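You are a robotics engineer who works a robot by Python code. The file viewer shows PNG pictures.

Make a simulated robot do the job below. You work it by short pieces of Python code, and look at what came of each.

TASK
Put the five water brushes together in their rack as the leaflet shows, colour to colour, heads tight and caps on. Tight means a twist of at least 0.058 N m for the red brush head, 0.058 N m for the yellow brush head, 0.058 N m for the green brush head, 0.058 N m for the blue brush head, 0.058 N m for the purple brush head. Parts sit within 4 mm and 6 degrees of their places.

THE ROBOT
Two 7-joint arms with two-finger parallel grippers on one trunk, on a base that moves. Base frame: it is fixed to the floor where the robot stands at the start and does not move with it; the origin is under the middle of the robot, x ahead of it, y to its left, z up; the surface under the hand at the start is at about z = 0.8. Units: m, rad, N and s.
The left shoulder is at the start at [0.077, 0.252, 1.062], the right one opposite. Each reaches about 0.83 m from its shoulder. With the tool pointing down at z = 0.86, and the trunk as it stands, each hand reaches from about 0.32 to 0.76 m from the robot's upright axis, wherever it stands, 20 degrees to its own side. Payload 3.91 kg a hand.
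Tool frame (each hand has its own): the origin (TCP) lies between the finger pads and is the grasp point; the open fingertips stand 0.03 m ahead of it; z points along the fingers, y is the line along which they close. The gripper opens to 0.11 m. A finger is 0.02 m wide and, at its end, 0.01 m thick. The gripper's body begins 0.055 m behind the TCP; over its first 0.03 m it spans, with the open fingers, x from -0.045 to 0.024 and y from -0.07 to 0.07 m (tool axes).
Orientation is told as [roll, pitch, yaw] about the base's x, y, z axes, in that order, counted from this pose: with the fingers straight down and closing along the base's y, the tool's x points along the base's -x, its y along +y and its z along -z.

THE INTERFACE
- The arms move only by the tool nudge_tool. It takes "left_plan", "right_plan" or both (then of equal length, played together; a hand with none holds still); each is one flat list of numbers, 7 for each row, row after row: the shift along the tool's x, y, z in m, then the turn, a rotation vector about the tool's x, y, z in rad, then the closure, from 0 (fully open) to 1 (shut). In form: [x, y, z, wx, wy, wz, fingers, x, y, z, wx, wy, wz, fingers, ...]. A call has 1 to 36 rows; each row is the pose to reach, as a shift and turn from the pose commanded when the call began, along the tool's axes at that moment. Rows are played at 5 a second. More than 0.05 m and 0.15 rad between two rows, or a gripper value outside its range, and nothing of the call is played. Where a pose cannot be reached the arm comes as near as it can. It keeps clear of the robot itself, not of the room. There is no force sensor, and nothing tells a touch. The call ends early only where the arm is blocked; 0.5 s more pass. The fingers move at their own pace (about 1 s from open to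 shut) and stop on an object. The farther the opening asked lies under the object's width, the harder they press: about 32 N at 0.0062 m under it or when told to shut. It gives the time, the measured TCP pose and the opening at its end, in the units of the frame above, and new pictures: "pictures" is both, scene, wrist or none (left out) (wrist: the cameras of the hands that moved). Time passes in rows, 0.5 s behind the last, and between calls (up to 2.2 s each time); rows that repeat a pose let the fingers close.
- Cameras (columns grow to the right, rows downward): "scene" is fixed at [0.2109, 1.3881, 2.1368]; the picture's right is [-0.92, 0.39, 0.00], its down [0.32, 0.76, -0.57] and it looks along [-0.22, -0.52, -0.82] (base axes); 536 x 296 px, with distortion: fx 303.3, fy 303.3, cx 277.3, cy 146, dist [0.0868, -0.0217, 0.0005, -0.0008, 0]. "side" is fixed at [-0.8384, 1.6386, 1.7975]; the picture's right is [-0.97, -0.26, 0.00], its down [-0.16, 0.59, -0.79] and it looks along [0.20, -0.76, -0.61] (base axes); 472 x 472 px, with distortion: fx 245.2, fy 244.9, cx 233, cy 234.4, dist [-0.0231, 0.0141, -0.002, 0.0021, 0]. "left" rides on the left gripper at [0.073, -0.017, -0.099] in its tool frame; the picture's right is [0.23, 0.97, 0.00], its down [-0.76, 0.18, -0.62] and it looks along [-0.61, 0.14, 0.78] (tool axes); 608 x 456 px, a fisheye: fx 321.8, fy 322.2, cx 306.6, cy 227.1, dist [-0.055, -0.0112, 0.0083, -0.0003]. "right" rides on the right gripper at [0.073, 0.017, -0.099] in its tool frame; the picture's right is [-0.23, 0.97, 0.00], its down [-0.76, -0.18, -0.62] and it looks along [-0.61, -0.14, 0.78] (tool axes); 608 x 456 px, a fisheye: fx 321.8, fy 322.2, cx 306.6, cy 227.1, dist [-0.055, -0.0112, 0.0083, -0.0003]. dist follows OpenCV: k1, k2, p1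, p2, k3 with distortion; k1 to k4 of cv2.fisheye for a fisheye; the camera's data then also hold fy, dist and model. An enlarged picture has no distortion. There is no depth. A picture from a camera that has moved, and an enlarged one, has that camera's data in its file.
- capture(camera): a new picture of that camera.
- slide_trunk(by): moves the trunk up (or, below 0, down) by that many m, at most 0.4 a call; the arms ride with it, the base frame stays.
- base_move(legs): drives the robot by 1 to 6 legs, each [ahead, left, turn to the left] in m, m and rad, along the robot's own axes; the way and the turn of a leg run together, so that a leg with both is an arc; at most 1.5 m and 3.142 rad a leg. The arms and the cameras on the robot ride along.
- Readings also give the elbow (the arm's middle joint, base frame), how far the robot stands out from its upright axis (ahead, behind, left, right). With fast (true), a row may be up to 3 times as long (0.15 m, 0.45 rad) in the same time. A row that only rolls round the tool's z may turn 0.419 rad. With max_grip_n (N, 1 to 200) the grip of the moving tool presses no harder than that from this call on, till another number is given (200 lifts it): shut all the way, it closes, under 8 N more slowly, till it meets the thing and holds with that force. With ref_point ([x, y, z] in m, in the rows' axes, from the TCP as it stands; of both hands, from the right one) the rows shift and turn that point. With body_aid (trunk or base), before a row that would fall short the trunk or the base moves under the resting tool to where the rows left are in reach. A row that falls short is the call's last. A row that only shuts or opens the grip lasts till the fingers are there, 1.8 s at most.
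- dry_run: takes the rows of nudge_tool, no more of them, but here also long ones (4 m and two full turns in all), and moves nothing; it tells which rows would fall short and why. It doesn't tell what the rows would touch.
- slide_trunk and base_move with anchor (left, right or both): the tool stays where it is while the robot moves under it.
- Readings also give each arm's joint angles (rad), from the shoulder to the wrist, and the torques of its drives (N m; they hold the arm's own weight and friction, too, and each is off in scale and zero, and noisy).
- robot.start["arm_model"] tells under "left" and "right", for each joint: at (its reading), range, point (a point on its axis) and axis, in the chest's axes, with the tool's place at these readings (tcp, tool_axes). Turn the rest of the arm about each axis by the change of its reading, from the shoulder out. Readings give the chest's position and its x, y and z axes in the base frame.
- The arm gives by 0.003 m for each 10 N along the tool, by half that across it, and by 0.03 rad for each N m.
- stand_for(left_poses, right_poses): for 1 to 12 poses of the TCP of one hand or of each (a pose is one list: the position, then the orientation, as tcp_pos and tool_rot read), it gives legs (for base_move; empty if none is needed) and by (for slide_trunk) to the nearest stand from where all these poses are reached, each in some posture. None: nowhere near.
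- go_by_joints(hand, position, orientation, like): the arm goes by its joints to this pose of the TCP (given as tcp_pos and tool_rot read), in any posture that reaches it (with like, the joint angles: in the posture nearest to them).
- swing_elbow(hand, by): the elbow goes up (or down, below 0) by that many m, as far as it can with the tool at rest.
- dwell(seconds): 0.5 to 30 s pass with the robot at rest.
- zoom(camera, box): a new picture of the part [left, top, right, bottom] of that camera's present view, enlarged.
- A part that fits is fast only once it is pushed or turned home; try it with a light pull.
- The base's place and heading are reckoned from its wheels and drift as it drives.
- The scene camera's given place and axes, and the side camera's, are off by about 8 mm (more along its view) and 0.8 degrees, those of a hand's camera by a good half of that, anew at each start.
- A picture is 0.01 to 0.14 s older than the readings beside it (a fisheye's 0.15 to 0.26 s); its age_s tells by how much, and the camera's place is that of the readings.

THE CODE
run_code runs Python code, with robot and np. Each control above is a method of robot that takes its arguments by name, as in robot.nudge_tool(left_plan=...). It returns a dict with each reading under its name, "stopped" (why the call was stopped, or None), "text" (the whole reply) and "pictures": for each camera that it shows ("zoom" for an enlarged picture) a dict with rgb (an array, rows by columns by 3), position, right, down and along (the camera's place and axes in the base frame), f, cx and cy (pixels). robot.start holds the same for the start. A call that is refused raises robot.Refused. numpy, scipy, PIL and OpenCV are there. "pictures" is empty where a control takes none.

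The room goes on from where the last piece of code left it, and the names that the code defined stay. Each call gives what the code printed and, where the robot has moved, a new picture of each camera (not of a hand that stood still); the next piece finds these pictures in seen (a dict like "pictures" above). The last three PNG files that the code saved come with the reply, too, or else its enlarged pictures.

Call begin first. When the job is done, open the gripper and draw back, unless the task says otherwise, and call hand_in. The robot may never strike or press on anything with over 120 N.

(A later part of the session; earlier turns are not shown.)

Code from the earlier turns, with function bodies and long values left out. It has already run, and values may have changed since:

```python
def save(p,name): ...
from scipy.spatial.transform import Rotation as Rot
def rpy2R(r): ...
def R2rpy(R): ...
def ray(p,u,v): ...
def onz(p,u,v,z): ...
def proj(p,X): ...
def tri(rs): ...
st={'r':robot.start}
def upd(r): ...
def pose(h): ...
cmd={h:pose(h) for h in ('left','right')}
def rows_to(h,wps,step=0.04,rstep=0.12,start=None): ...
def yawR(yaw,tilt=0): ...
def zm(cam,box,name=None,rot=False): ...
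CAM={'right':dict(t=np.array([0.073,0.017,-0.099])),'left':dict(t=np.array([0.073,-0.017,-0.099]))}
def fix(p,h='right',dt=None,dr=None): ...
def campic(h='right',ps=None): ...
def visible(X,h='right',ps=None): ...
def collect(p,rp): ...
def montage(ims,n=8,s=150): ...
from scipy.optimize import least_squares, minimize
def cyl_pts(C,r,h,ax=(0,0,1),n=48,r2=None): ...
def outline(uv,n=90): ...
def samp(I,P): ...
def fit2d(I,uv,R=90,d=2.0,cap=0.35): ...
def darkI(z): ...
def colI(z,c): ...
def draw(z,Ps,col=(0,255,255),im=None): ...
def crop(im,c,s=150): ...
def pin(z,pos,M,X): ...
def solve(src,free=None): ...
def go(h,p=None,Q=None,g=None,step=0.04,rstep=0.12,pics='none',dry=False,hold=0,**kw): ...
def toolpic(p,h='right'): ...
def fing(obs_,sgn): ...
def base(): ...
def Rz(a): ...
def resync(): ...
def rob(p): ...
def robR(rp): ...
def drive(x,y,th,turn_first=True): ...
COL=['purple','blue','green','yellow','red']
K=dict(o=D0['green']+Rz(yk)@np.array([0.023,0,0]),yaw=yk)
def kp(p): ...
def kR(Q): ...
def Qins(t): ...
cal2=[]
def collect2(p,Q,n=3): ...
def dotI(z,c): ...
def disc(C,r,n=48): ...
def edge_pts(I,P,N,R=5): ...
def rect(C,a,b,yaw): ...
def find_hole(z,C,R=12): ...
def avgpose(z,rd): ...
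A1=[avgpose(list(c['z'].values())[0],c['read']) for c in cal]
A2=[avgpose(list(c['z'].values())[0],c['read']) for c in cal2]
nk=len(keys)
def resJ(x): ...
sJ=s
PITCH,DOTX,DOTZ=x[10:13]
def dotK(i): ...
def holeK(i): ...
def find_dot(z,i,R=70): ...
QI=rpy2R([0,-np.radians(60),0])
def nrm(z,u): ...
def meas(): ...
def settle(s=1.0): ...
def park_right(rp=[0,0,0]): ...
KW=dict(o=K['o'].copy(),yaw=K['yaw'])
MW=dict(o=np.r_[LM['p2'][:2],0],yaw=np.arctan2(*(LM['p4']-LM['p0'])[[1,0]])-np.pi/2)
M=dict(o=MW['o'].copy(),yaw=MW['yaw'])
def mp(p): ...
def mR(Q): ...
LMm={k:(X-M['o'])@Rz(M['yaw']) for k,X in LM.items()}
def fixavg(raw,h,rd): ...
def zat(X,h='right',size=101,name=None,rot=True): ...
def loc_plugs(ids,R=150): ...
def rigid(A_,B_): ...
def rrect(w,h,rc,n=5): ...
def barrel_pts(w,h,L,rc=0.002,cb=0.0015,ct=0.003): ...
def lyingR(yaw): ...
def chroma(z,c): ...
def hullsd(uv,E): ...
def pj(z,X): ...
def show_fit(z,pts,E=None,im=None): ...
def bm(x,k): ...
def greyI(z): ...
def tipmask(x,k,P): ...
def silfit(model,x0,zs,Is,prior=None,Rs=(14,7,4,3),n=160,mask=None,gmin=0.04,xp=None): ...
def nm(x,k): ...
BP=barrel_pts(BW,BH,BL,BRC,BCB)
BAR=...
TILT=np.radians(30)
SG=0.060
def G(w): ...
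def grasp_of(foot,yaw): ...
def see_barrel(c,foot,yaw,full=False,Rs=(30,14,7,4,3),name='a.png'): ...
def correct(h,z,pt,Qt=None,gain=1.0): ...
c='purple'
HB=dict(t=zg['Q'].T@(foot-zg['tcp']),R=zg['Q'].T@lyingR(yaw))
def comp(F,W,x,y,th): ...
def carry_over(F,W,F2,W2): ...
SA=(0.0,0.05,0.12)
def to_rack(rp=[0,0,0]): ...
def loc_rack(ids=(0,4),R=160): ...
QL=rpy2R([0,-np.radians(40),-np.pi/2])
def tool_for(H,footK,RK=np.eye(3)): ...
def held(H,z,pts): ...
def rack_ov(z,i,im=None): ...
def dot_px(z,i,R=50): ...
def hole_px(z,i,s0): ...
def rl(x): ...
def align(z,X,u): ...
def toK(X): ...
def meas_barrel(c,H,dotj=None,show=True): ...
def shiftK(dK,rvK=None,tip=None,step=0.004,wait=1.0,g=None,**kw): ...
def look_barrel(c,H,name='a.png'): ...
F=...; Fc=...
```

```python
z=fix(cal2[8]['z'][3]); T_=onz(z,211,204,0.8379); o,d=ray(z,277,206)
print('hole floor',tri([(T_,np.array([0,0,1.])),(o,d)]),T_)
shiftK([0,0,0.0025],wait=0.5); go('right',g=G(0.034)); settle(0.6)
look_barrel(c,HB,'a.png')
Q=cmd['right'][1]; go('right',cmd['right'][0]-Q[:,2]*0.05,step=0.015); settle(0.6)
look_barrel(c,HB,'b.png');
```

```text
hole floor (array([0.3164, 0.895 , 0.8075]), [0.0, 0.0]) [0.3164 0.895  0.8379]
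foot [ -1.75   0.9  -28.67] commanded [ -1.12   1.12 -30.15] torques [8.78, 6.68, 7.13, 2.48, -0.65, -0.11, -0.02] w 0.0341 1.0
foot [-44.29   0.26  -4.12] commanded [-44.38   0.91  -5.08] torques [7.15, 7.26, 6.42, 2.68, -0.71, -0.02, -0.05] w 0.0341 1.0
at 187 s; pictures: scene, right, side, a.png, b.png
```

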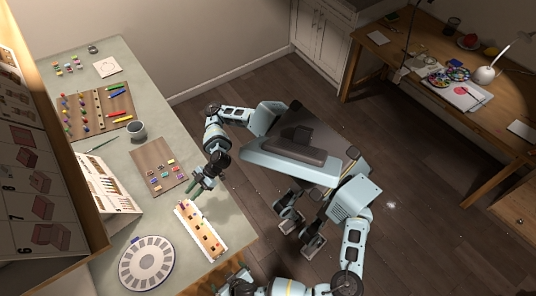

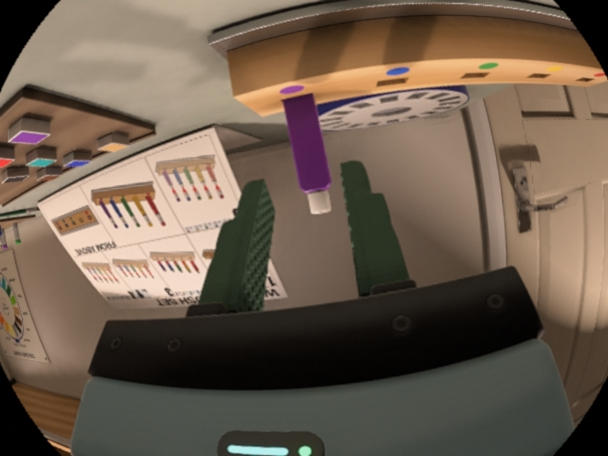

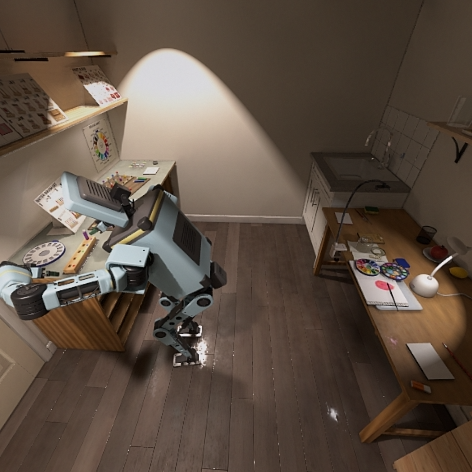

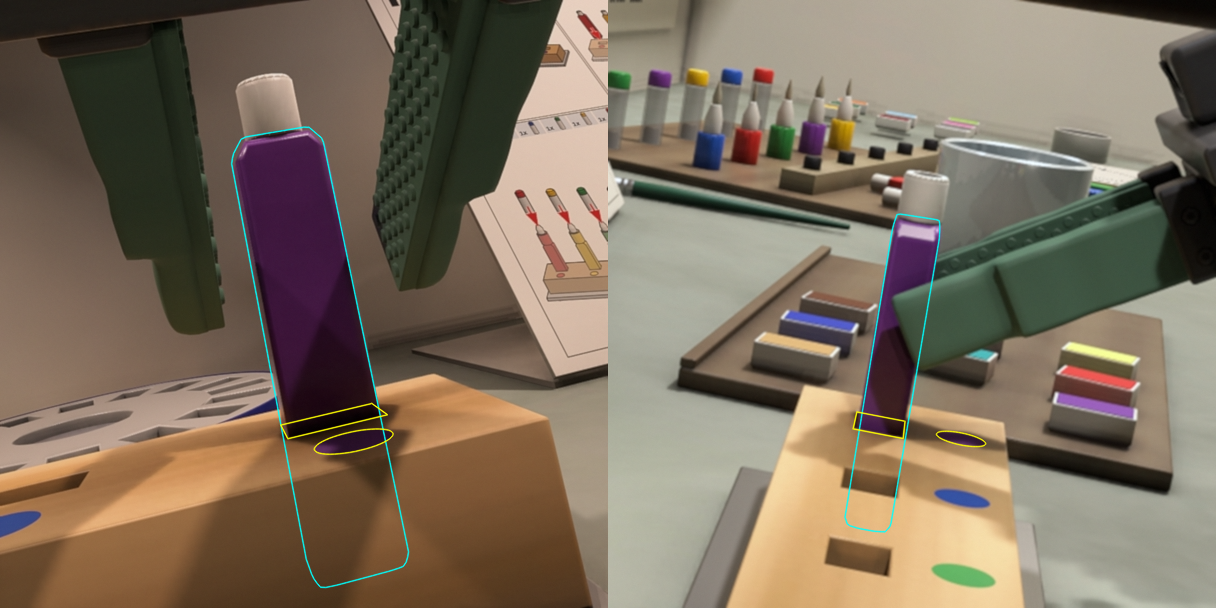

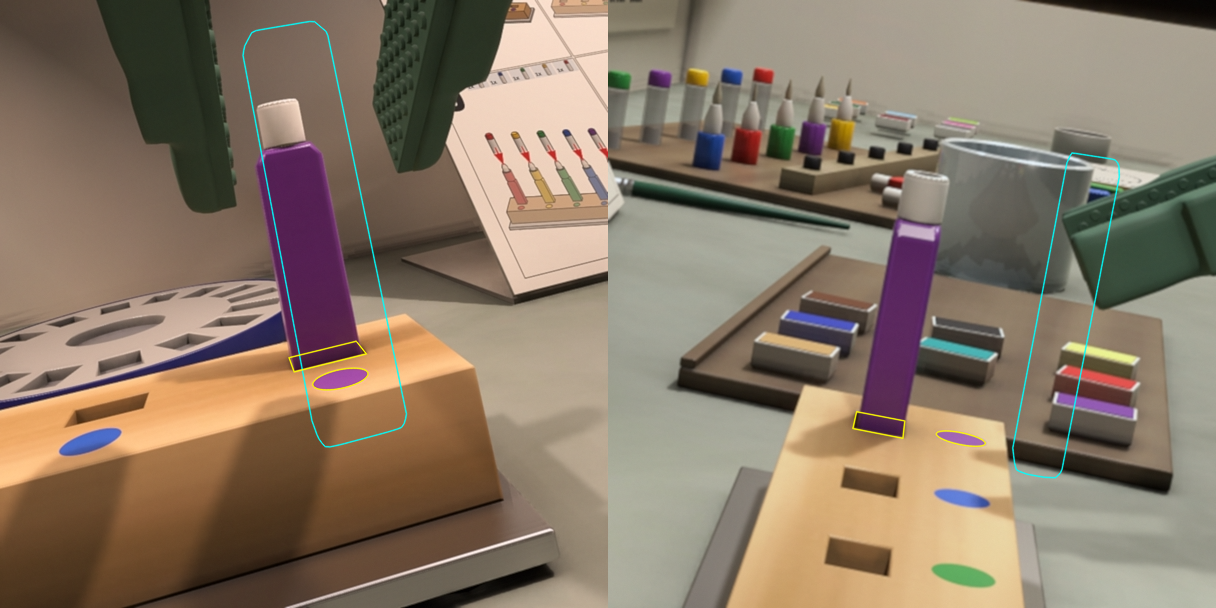

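```python
cal3=[]
def collect3(ids):
    settle(1.2); zs={j:zat(kp([-0.012,PITCH*(j-2),0])) for j in ids}; cal3.append(dict(read=pose('right'),z=zs))
go('right',kp([-0.06,0.02,0.10]),kR(QI)); collect3((1,2,4))
go('right',kp([-0.05,0.0,0.13]),kR(rpy2R([0,-0.6,0]))); print(st['r']['right_elbow']); collect3((1,2,4))
go('right',kp([0.0,0.02,0.12]),kR(rpy2R([0,0,0]))); collect3((1,2,4))
go('right',kp([0.01,0.02,0.09]),kR(rpy2R([0,0.45,0]))); collect3((1,2,3))
go('right',kp([0.0,-0.04,0.14]),kR(rpy2R([0,0,0])))
go('right',kp([0.0,-0.12,0.135]),kR(rpy2R([0,0,0]))); settle()
zn=zat(kp(holeK(0)+[0,0,0.07]),size=70,name='a.png'); print(st['r']['text'])
```

```text
[0.1986, 0.4736, 1.0184]
t: 201.0
left_tcp_pos: [0.267, 1.0797, 0.9384]
left_tool_rot: [0.003, -0.695, -1.283]
left_grip_width: 0.1102
left_joint angles: [-0.771, 2.501, 1.229, 1.473, 2.382, -0.962, -1.038]
left_joint torques: [18.79, 0.71, 7.89, -1.74, 0.49, 0.31, 0.07]
left_elbow: [-0.0552, 1.3134, 1.1316]
right_tcp_pos: [0.366, 0.6926, 0.9759]
right_tool_rot: [-0.001, 0.012, 0.293]
right_grip_width: 0.0341
right_joint angles: [2.37, 0.792, -1.656, 1.518, -1.396, 1.677, -2.407]
right_joint torques: [14.86, -1.67, 8.32, -1.41, 0.07, 0.32, -0.08]
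right_elbow: [0.1862, 0.4453, 1.1315]
trunk travel left (down, up): [-0.333, 0.181]
robot x, y, heading: [-0.2618, 0.7988, 0.3]
stands out: [0.659, 0.31, 0.506, 0.538]
chest position: [-0.2066, 0.8154, 1.0826]
chest axes: [[0.8124, 0.2528, -0.5254], [-0.2972, 0.9548, 0.0], [0.5017, 0.1561, 0.8509]]
at 201 s; pictures: scene, right, side, a.png
```

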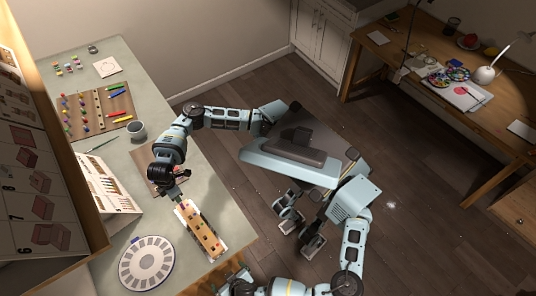

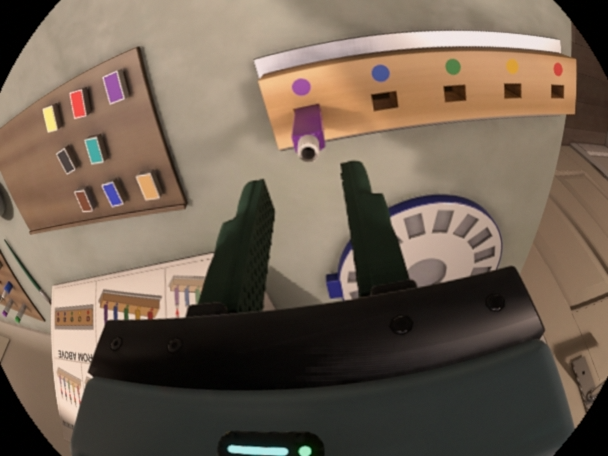

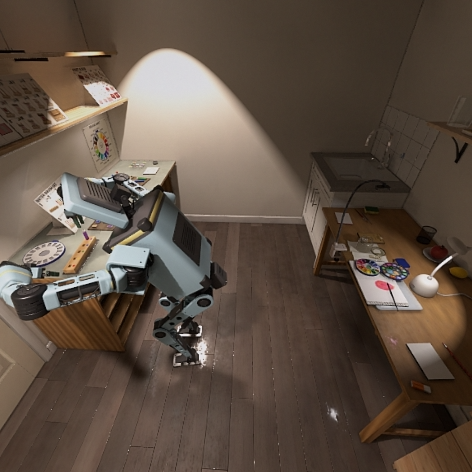

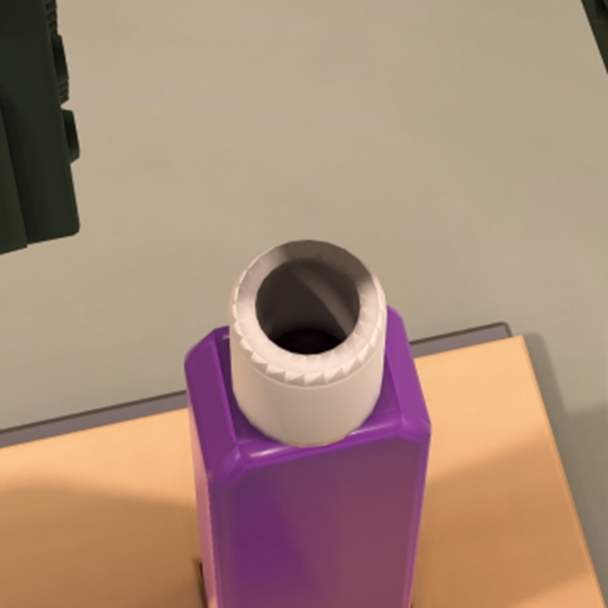

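```python
obs3=[]
for n,c3 in enumerate(cal3):
    for j,z in c3['z'].items():
        u,sc,b=dot_px(z,j); uh,sh,bh=hole_px(z,j,u-pj(z,kp(dotK(j)))[0]); obs3.append((n,f'd{j}',u,z))
        if sh>0.9 and abs(bh)<1: obs3.append((n,f'h{j}',uh,z))
A3=[avgpose(list(c3['z'].values())[0],c3['read']) for c3 in cal3]; nA=len(A1)+len(A2)
def resJ3(x):
    xa=x[:len(sJ.x)]; y=x[len(sJ.x):]; dt,dr=x[:3],x[3:6]; pitch,dx,dz=x[10:13]; o=np.r_[y[:2],x[8]]; yaw=y[2]; E=y[3:].reshape(-1,6)
    Rc=CAM['right']['R0']@Rot.from_rotvec(dr).as_matrix(); tc=CAM['right']['t0']+dt; out=[]
    for i,k,u,z in obs3:
        pt,Q=A3[i]; Q=Rot.from_rotvec(E[i,3:]).as_matrix()@Q
        X=o+Rz(yaw)@np.array([dx if k[0]=='d' else 0,pitch*(int(k[1])-2),dz if k[0]=='d' else 0])
        uv,dep=pin(z,pt+E[i,:3]+Q@tc,Q@Rc,X); out+=list((uv-u)*dep/z['f']/0.00004)
    return np.r_[resJ(xa),out,(E[:,:3]/0.0004).ravel(),(E[:,3:]/0.0008).ravel()]
s=least_squares(resJ3,np.r_[sJ.x,K['o'][:2],K['yaw'],np.zeros(24)],x_scale=0.001,loss='soft_l1',f_scale=2); sd=np.sqrt(np.diag(np.linalg.pinv(s.jac.T@s.jac)))
print(s.x[:13]*1000); print(sd[:13]*1000); print((s.x[-24:].reshape(-1,6)*1000).round(2)); print(s.x[13:13+3*nk].reshape(-1,3)); sJ3=s
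```

```text
[  3.4765   2.1125   1.9341  -4.098   -6.0446  -4.2314 331.2861 825.9588 838.9005 310.4292  59.6204 -22.8336   0.546 ]
[0.3289 0.2041 0.7995 0.6455 0.741  0.7404 0.1848 0.1923 0.4837 1.0039 0.2735 0.1053 0.0238]
[[-0.73 -0.18 -0.57 -1.21  0.01  0.78]
 [ 0.56  0.62  0.18  0.33 -0.52 -0.58]
 [-0.05 -0.02 -0.16 -0.36 -0.14  0.09]
 [ 0.13 -0.32  0.12 -0.18 -0.14 -0.21]]
[[ 0.8166 -0.1487  0.8557]
 [ 0.67   -0.2206  0.8263]
 [ 0.6681 -0.1531  0.8263]
 [ 0.6662 -0.0854  0.8262]
 [ 0.664  -0.018   0.8265]
 [ 0.6622  0.0496  0.8265]
 [ 0.8123 -0.0138  0.856 ]
 [ 0.8148 -0.0813  0.8556]]
at 201 s; pictures: none, as the robot has not moved
```

```python
x=sJ3.x; CAM['right']['dt']=x[:3].copy(); CAM['right']['dr']=x[3:6].copy(); PITCH,DOTX,DOTZ=x[10:13]
K['o'][2]=KW['o'][2]=x[8]; y=x[len(sJ.x):]; K['o'][:2]=y[:2]; K['yaw']=y[2]
for k in LMm: LMm[k][2]+=0.0008
BZ=0.8153
def grasp_of(foot,yaw):
    Q=rpy2R([0,TILT,yaw]); return foot+lyingR(yaw)[:,2]*SG-Q[:,2]*0.030,Q
left_out=[True]
def left_park():
    if left_out[0]:
        go('left',kp([0.0,0.38,0.2]),kR(QL)); go('left',rob([0.33,0.30,1.10]),robR([0,0,0.17])); left_out[0]=False
def left_view(p=[0.017,0.28,0.10]):
    go('left',kp([0.017,0.38,0.2]),kR(QL)); go('left',kp(p),kR(QL)); left_out[0]=True
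def to_mat(stand=None):
    park_right(); left_park(); carry_over(K,KW,M,MW); drive(*comp(K,KW,*(SA if stand is None else stand)),turn_first=False)
def loc_mat(ids=(1,3)):
    go('right',mp([-0.07,0,0.95]),mR(rpy2R([0,0,0])),g=0.0);settle()
    o,yaw,e=rigid(*loc_plugs(ids)); assert e<0.001; print('mat shift',((o-M['o'][:2])*1000).round(1),round(np.degrees(yaw-M['yaw']),2)); M['o'][:2]=o; M['yaw']=yaw
def pick_barrel(c):
    foot=mp([*BAR[c][:2],BZ]); yaw=M['yaw']+np.radians(BAR[c][2]); pg,Qg=grasp_of(foot,yaw)
    d=go('right',pg,Qg,dry=True); assert d.startswith('every'),d
    go('right',pg+[0,0,0.08],Qg,g=G(0.036)); go('right',pg+[0,0,0.035],Qg); settle()
    foot,yaw,z,e=see_barrel(c,foot,yaw,Rs=(40,20,14,7,4,3)); assert e<0.8; pg,Qg=grasp_of(foot,yaw)
    for dz in (0.005,0.0,0.0):
        p,Q=correct('right',z,pg+[0,0,dz],Qg); go('right',p,Q,step=0.008); settle()
        foot,yaw,z,e=see_barrel(c,foot,yaw,Rs=(20,14,7,4,3)); assert e<0.8; pg,Qg=grasp_of(foot,yaw); d=pg-z['tcp']; print('  to go',(d*1000).round(1))
        if dz==0 and np.abs(d).max()<0.0012: break
    go('right',g=1.0,max_grip_n=20); settle(); w=st['r']['right_grip_width']; assert 0.016<w<0.0195,w
    foot,yaw,zg,e=see_barrel(c,foot,yaw,Rs=(14,7,4,3),name='b.png')
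    H=dict(t=zg['Q'].T@(foot-zg['tcp']),R=zg['Q'].T@lyingR(yaw)); print(H['t'],w)
    go('right',cmd['right'][0]+[0,0,0.06],step=0.015); settle(0.6)
    z=zat(pose('right')[0]+pose('right')[1]@(H['t']+H['R'][:,2]*0.03),size=170)
    save(show_fit(toolpic(z),BP@H['R'].T+H['t']),'c.png'); print('width',st['r']['right_grip_width'])
    return H
to_mat(); loc_mat(); c='blue'; HB=pick_barrel(c)
```

```text
base [-0.0035  0.0208  0.114 ] t 216.4
plug 1 0.96 1.5 [-12.5  -2.7   0. ]
plug 3 0.95 1.2 [-11.4  -2.6   0. ]
mat shift [-11.9  -2.6] -0.47
blue foot shift [ 0.9 -2.4] yaw 2.12 fit 0.26 116
blue foot shift [-1.  -0.4] yaw 0.1 fit 0.31 116
  to go [ 0.3 -0.2 -5.2]
blue foot shift [ 1.2 -0.5] yaw -0.02 fit 0.27 118
  to go [-0.4  0.  -0.7]
blue foot shift [ 0.  -0.4] yaw 0.08 fit 0.24 118
[ 0.0521 -0.      0.0608] 0.0184
width 0.0184
at 231 s; pictures: scene, right, left, side, a.png, b.png, c.png
```

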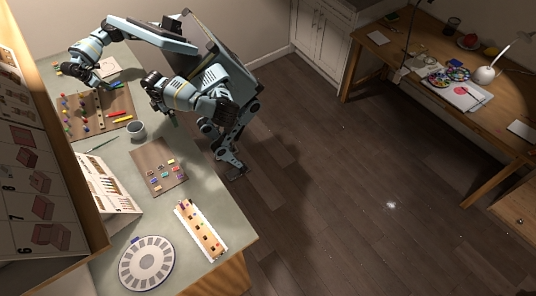

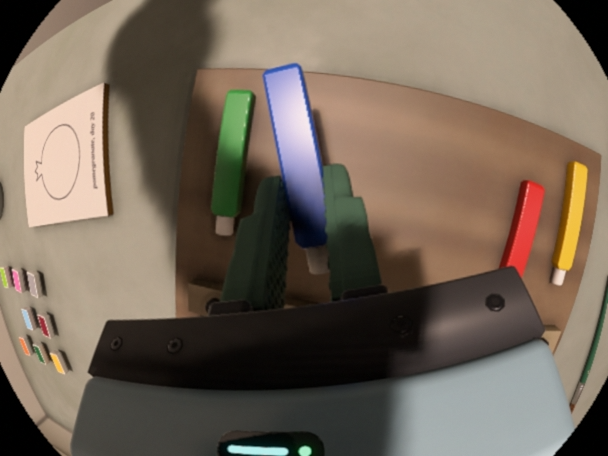

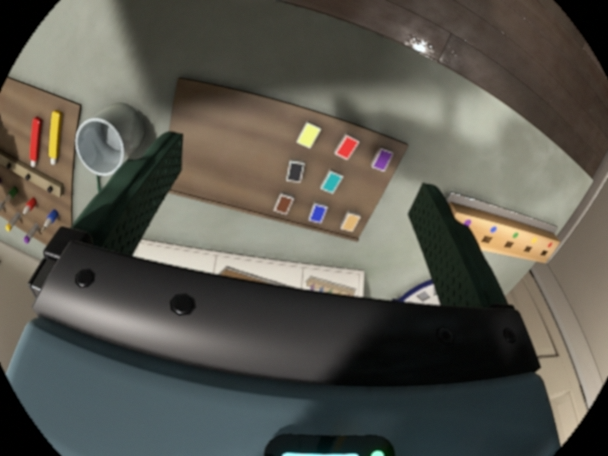

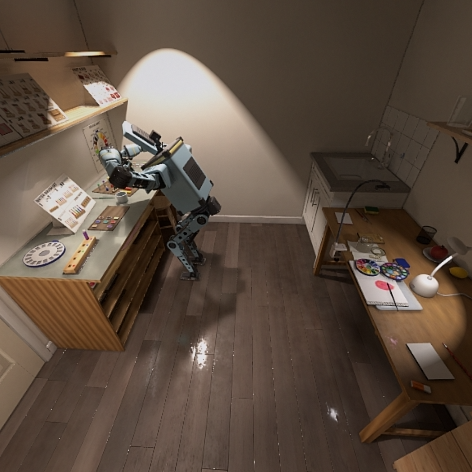

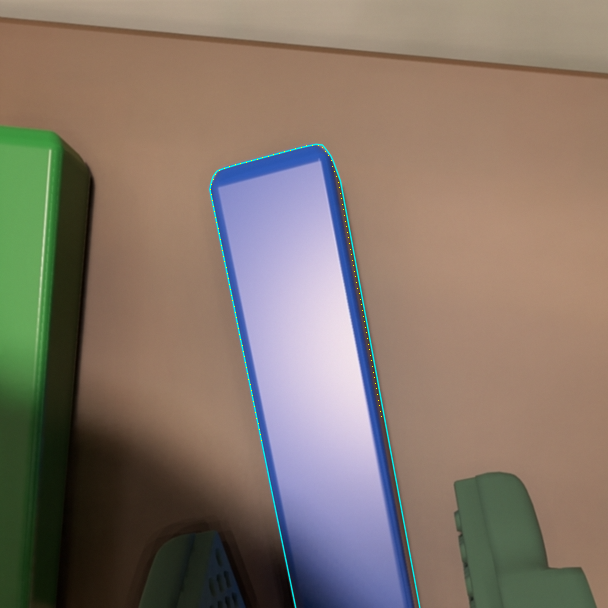

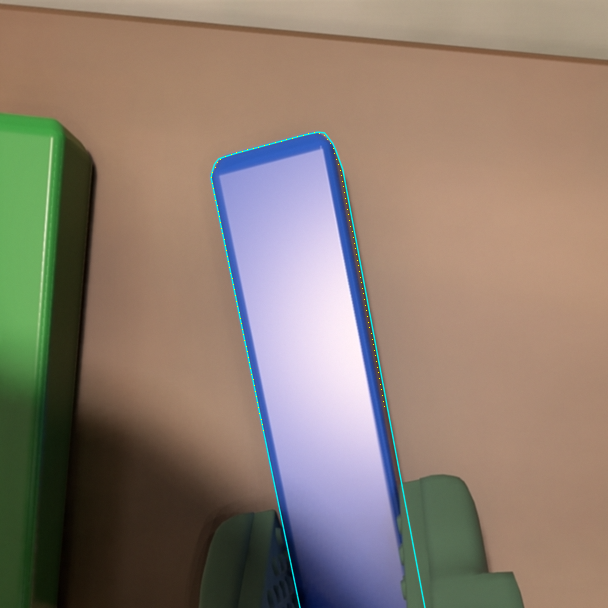

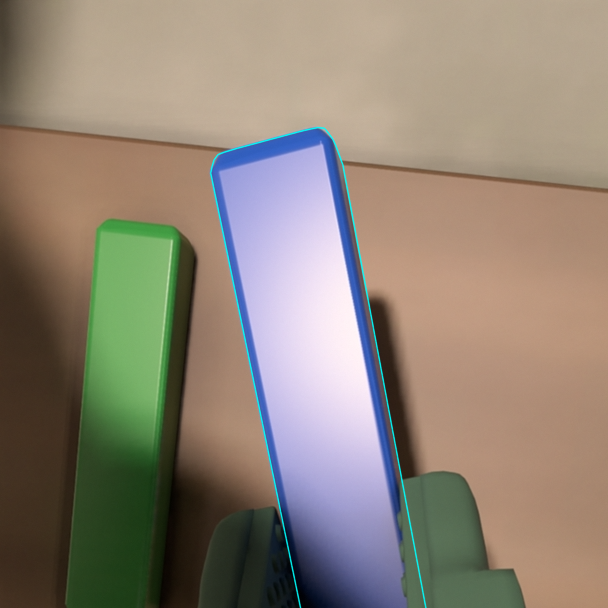

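```python
def hover_barrel(c,H):
    i=COL.index(c); to_rack()
    go('right',kp([-0.02,0,0.18]),kR(rpy2R([0,0,0]))); settle(); loc_rack((0,3,4))
    p,Q=tool_for(H,holeK(i)+[0,0,0.09]); go('right',p,Q)
    left_view()
    p,Q=tool_for(H,holeK(i)+[0,0,0.03]); go('right',p,Q,step=0.02)
    print('joints',st['r']['right_joint angles'],st['r']['right_elbow'])
    if st['r']['right_joint angles'][4]<-2.62:
        upd(robot.swing_elbow(hand='right',by=-0.08)); print('joints',st['r']['right_joint angles'],st['r']['right_elbow'])
    p,Q=tool_for(H,holeK(i)+[0,0,0.010]); go('right',p,Q,step=0.01); settle()
    err,rv=meas_barrel(c,H); tgt=np.array([0,0,0.0025]); assert np.abs(err[:2]).max()<0.008
    for it in range(5):
        if it and np.all(np.abs((err-tgt)[:2])<0.00035) and abs(err[2]-tgt[2])<0.0015: break
        shiftK(tgt-err,-rv*[1,0.5,1] if it==0 else None,H['t']); err,rv=meas_barrel(c,H)
    return err,rv
err,rv=hover_barrel(c,HB)
```

```text
base [-0.2399  0.8138  0.277 ] t 241.2
dot 0 1.0 6.86 [17.4  0.7  0. ]
dot 3 0.99 6.84 [17.7  1.2  0. ]
dot 4 1.0 6.79 [17.8  1.5  0. ]
rack [0.3442 0.8088 0.8389] 16.17 0.35
joints [2.375, 0.956, -2.002, 2.349, -2.714, 1.26, -1.445] [0.1673, 0.3999, 1.1188]
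joints [1.95, 1.004, -1.536, 2.347, -2.745, 1.36, -1.681] [0.1609, 0.3874, 1.0427]
foot-hole mm [ 0.39 -1.19  9.99] rot deg [0.01 0.01 0.  ] lam,tilt,dz [ 0.98 -0.14  0.43] fit 0.72 shifts [ 0.2 -0.5  0.3] [ 0.6 -0.3  1.3]
foot-hole mm [ 1.   -0.08  1.6 ] rot deg [ 0.01 -0.75  0.04] lam,tilt,dz [ 0.75 -1.28 -0.16] fit 0.99 shifts [0.  0.2 0.1] [ 0.6 -0.3  1.3]
foot-hole mm [0.29 0.61 2.62] rot deg [ 0.01 -0.77  0.07] lam,tilt,dz [ 1.42 -1.37 -0.2 ] fit 0.91 shifts [ 0.  -0.2 -0. ] [ 0.6 -0.2  1.3]
foot-hole mm [-0.68 -0.59  2.66] rot deg [-0.01 -0.62 -0.01] lam,tilt,dz [ 1.82 -1.14 -0.3 ] fit 0.71 shifts [-0.  -0.3 -0.2] [ 0.6 -0.3  1.3]
foot-hole mm [ 0.75 -0.52  2.63] rot deg [-0.01 -0.75 -0.01] lam,tilt,dz [ 1.35 -1.33 -0.27] fit 0.96 shifts [ 0.1 -0.1  0.3] [ 0.6 -0.2  1.3]
foot-hole mm [0.01 0.2  2.61] rot deg [-0.07 -0.77  0.05] lam,tilt,dz [ 1.86 -1.43 -0.22] fit 0.95 shifts [-0.4  0.2 -0.8] [ 0.6 -0.3  1.3]
at 263 s; pictures: scene, right, left, side, a.png
```

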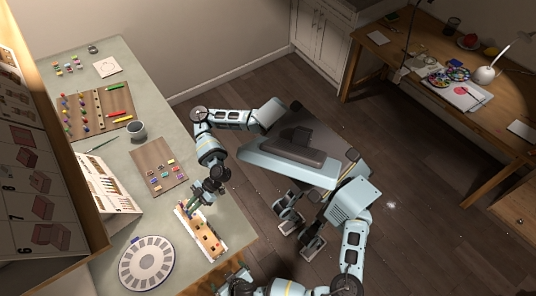

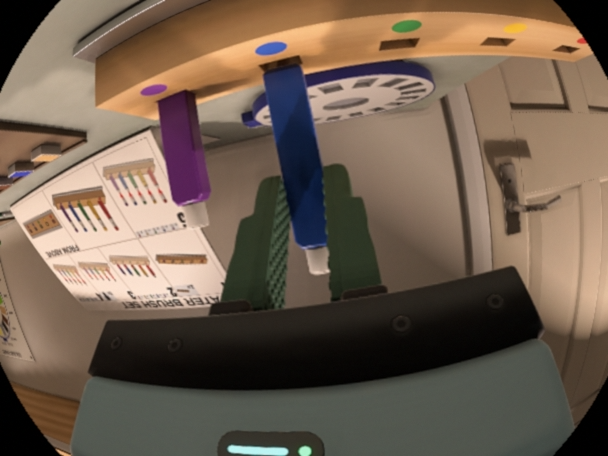

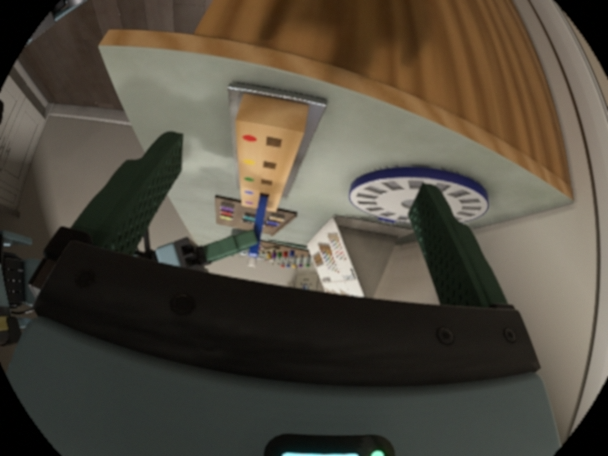

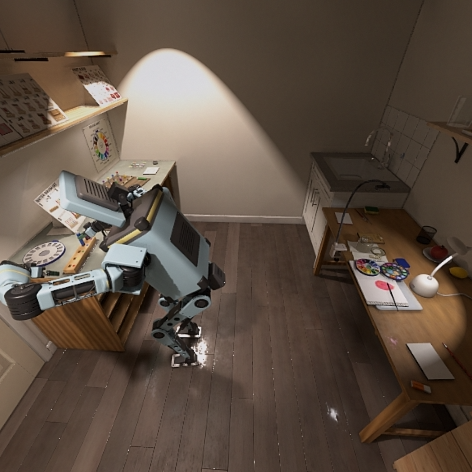

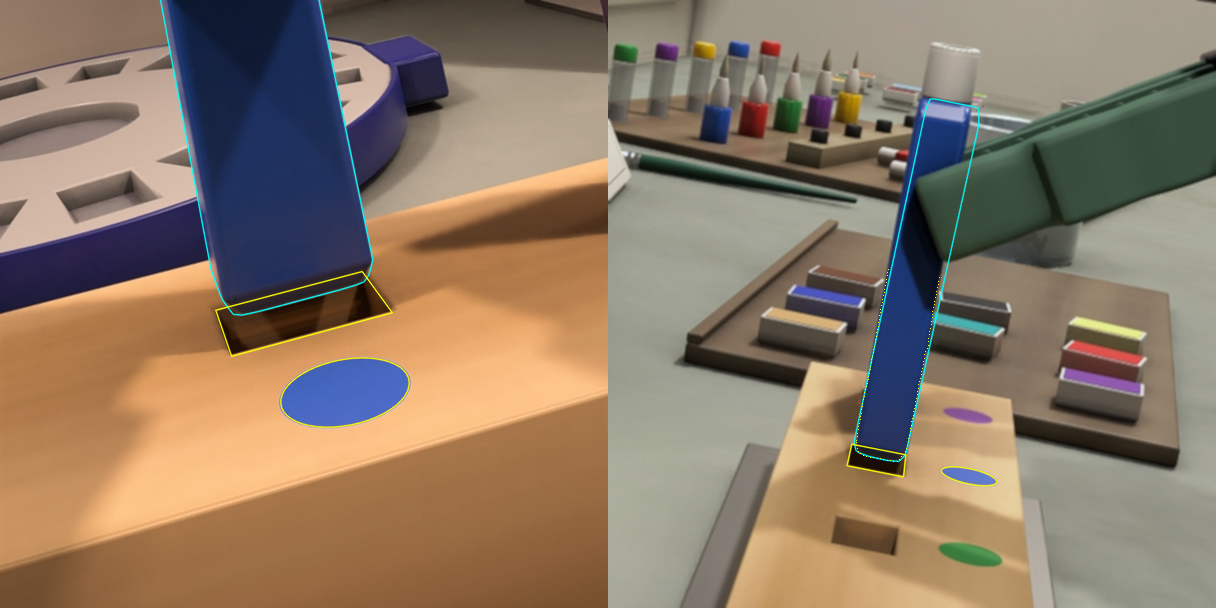

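```python
def insert_barrel(c,H,err):
    F,Fc=look_barrel(c,H); d0=(F-Fc)[2]; z0_=err[2]-F[2]
    shiftK([0,0,-0.0085],step=0.002); F,Fc=look_barrel(c,H); assert (F-Fc)[2]-d0<0.0025,'did not enter'
    shiftK([0,-F[1]*0.5,-0.018],step=0.003); F,Fc=look_barrel(c,H); assert (F-Fc)[2]-d0<0.0035,'stuck'
    for k in range(5):
        shiftK([0,0,-0.003],step=0.0015); F,Fc=look_barrel(c,H,'a.png')
        if (F-Fc)[2]-d0>0.003 and F[2]<-0.027: break
    assert F[2]<-0.027
    shiftK([0,0,0.002],wait=0.5); go('right',g=G(0.034)); settle(0.5)
    Q=cmd['right'][1]; go('right',cmd['right'][0]-Q[:,2]*0.05,step=0.015); settle(0.6)
    i=COL.index(c); zr=zat(kp(holeK(i)+[0,0,0.03]),size=200); u,sc,b=dot_px(zr,i); zr=align(zr,kp(dotK(i)),u)
    save(show_fit(zr,BP@Rz(K['yaw']).T+kp(holeK(i)+[0,0,-0.03]))[::-1,::-1].copy(),'b.png')
    go('right',cmd['right'][0]+[0,0,0.08])
insert_barrel(c,HB,err)
```

```text
foot [-1.7   0.45  3.29] commanded [-1.76  1.77  3.02] torques [10.6, 1.4, 7.46, 1.13, -0.79, 0.2, 0.03] w 0.0184 1.0
foot [-0.45  0.57 -6.42] commanded [-1.76  1.77 -5.48] torques [11.14, 2.05, 7.02, 1.95, -0.79, 0.26, -0.01] w 0.0184 1.0
foot [ -1.78   0.49 -17.32] commanded [ -1.76   1.48 -23.48] torques [11.0, -1.71, 6.59, 0.11, -0.48, 0.59, 0.05] w 0.0184 1.0
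Traceback (most recent call last):
  File "code47", line 15, in <module>
    insert_barrel(c,HB,err)
    ~~~~~~~~~~~~~^^^^^^^^^^
  File "code47", line 5, in insert_barrel
    shiftK([0,-F[1]*0.5,-0.018],step=0.003); F,Fc=look_barrel(c,H); assert (F-Fc)[2]-d0<0.0035,'stuck'
                                                                           ^^^^^^^^^^^^^^^^^^^
AssertionError: stuck
at 268 s; pictures: scene, right, side, a.png
```

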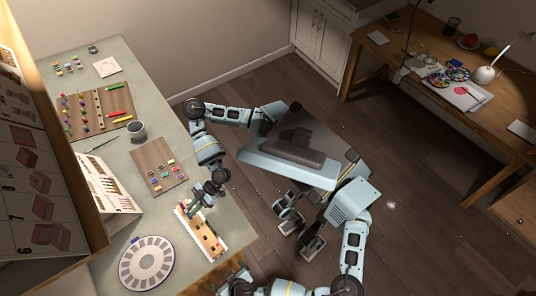

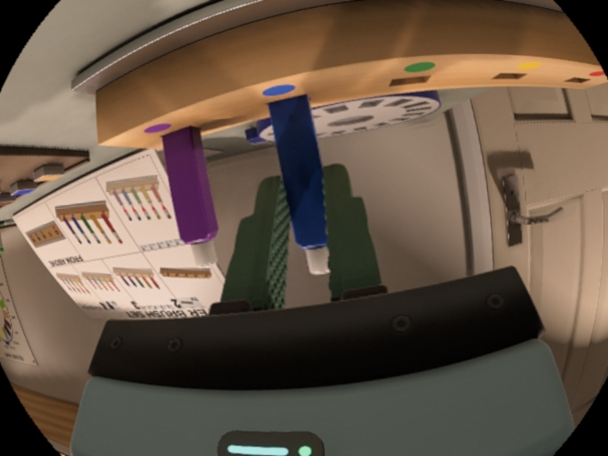

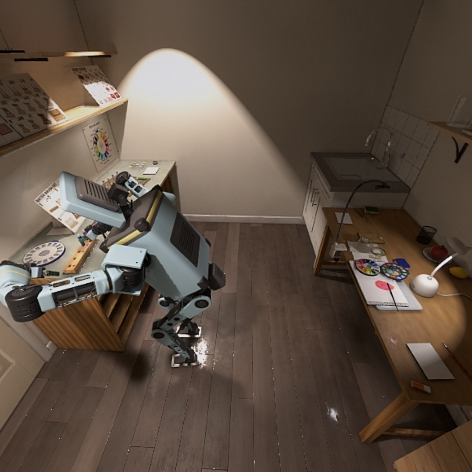

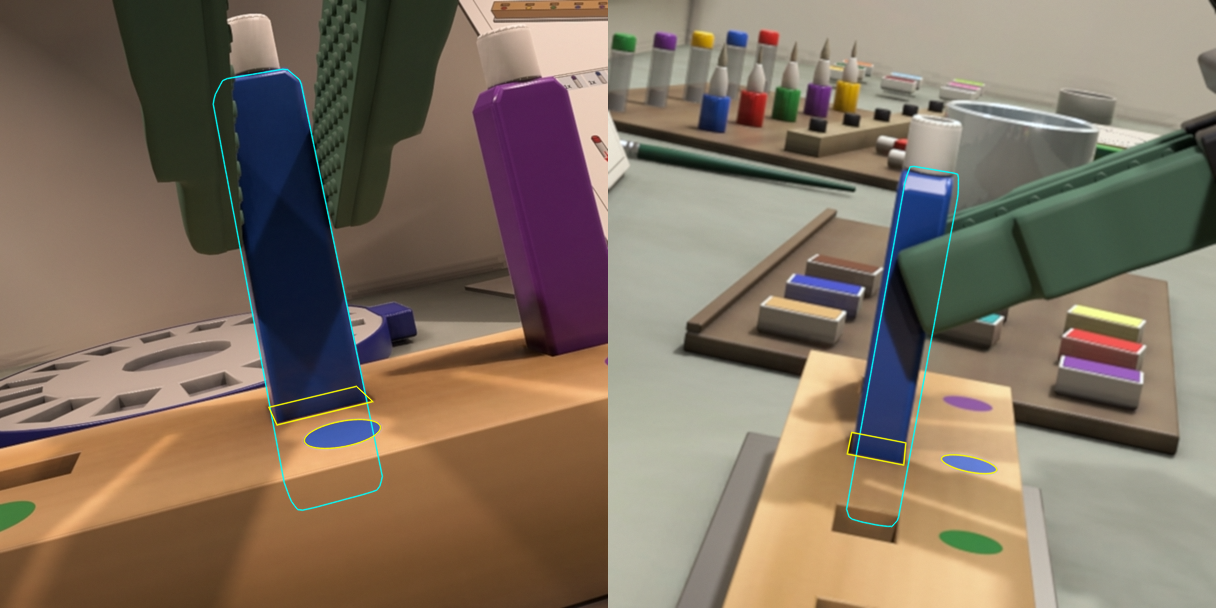

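```python
print(st['r']['text']); print(toK(pose('right')[0]),toK(cmd['right'][0]), Rot.from_matrix(pose('right')[1]@cmd['right'][1].T).as_rotvec())
print(robot.dry_run(right_plan=[float(v) for v in rows_to('right',[(cmd['right'][0]-[0,0,0.012],None,1.0)],0.003)[0] for v in v])['text'])
```

```text
t: 267.5
left_tcp_pos: [0.2817, 1.0808, 0.9393]
left_tool_rot: [-0.004, -0.699, -1.288]
left_grip_width: 0.1102
left_joint angles: [-0.77, 2.468, 1.216, 1.534, 2.363, -0.929, -1.0]
left_joint torques: [18.47, 0.67, 7.91, -1.69, 0.46, 0.32, 0.07]
left_elbow: [-0.026, 1.3287, 1.1369]
right_tcp_pos: [0.3331, 0.7456, 0.8976]
right_tool_rot: [-0.007, -1.044, 0.282]
right_grip_width: 0.0184
right_joint angles: [2.435, 0.857, -2.243, 2.318, -2.85, 1.229, -1.239]
right_joint torques: [11.0, -1.71, 6.59, 0.11, -0.48, 0.59, 0.05]
right_elbow: [0.1833, 0.4252, 1.1291]
trunk travel left (down, up): [-0.343, 0.172]
robot x, y, heading: [-0.2398, 0.8136, 0.277]
stands out: [0.649, 0.309, 0.515, 0.564]
chest position: [-0.1883, 0.8289, 1.0867]
chest axes: [[0.8222, 0.2286, -0.5213], [-0.2679, 0.9635, 0.0], [0.5023, 0.1397, 0.8534]]
[-0.0283 -0.0576  0.0587] [-0.0286 -0.0582  0.052 ] [-0.0055  0.0037 -0.0053]
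right hand would fall short: row 3, 4 (row 3: joint 5 at its end (1 is at the shoulder); short by 0.004 m and 0.0 rad; another posture of the arm reaches the last pose; with body_aid the robot looks for a place from which the rows are in reach)
at 268 s; pictures: scene, side
```

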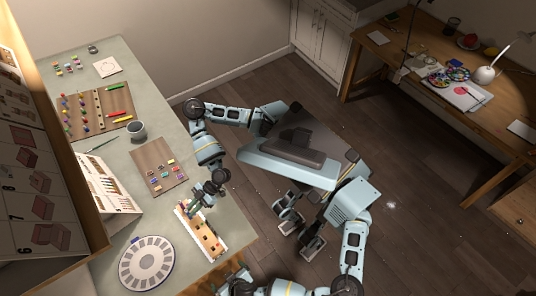

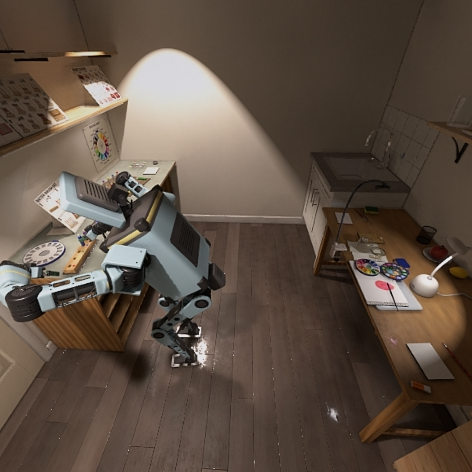

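```python
cmd['right']=pose('right')
go('right',g=G(0.0215)); settle(0.8); go('right',g=G(0.034)); settle(0.5)
def leave_barrel(c):
    Q=cmd['right'][1]; go('right',cmd['right'][0]-Q[:,2]*0.05,step=0.015); settle(0.6)
    i=COL.index(c); zr=zat(kp(holeK(i)+[0,0,0.03]),size=200); u,sc,b=dot_px(zr,i); zr=align(zr,kp(dotK(i)),u)
    im=None
    for j in range(i+1): im=show_fit(zr,BP@Rz(K['yaw']).T+kp(holeK(j)+[0,0,-0.03]),im=im)
    save(im[::-1,::-1].copy(),'b.png')
    go('right',cmd['right'][0]+[0,0,0.08])
leave_barrel(c)
for dx in (0,0.05,0.1):
  for y in (0,0.12):
    p,Q=tool_for(HB,[dx,y,0.08]); rows,_=rows_to('right',[(p,Q,0.5),(p-[0,0,0.2],Q,0.5,0.01)]); n0=len(rows)-20
    print(dx,y,n0,robot.dry_run(right_plan=[float(v) for r_ in rows for v in r_])['text'][:130])
```

```text
0 0 2 right hand would fall short: row 19, 20, 21, 22 (row 19: joint 3, 5 at its end (1 is at the shoulder); short by 0.011 m and 0.017 
0 0.12 5 every row is in reach
0.05 0 3 right hand would fall short: row 20, 22, 23 (row 20: joint 3, 5 at its end (1 is at the shoulder); short by 0.003 m and 0.0 rad; a
0.05 0.12 6 every row is in reach
0.1 0 4 right hand would fall short: row 23 (row 23: joint 3, 5 at its end (1 is at the shoulder); short by 0.005 m and 0.0 rad; another p
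0.1 0.12 6 every row is in reach
at 273 s; pictures: scene, right, side, b.png
```

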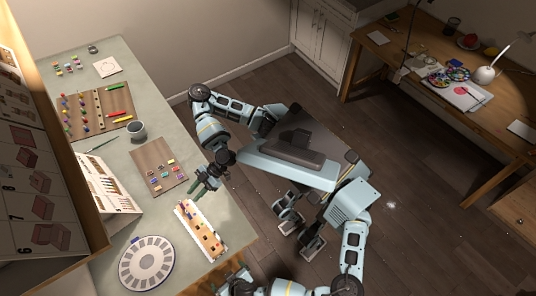

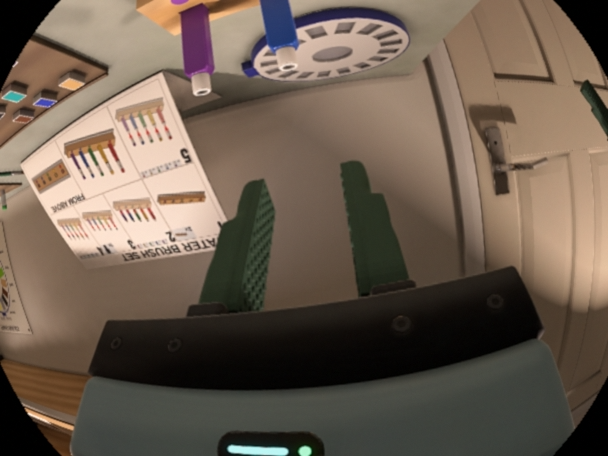

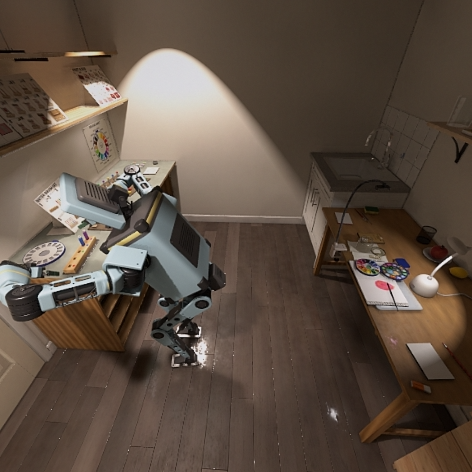

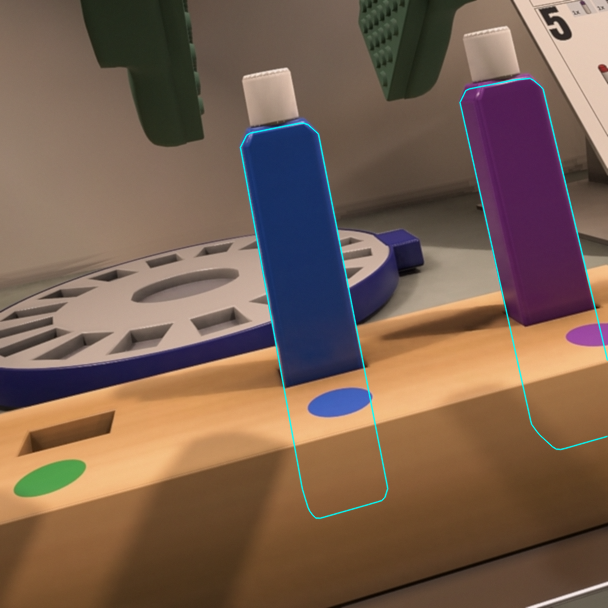

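```python
SB=(-0.245+0.015-0.02,0.80-0.05-0.006,0.305)
to_mat(); loc_mat(); c='green'; HB=pick_barrel(c)
```

```text
base [-0.0091  0.0229  0.072 ] t 288.5
plug 1 0.98 -0.0 [-5.3 -4.4  0. ]
plug 3 0.96 -1.1 [-3.9 -4.5  0. ]
mat shift [-4.6 -4.4] -0.56
green foot shift [-0.5  2.1] yaw 0.05 fit 0.3 116
green foot shift [ 0.5 -0.1] yaw 0.05 fit 0.2 114
  to go [ 0.4  0.8 -3.7]
green foot shift [0.5 0.3] yaw -0.03 fit 0.05 74
  to go [-0.2  0.2  0.7]
green foot shift [-0.   0.1] yaw -0.0 fit 0.05 74
[0.0523 0.0001 0.0597] 0.0182
width 0.0182
at 303 s; pictures: scene, right, left, side, a.png, b.png, c.png
```

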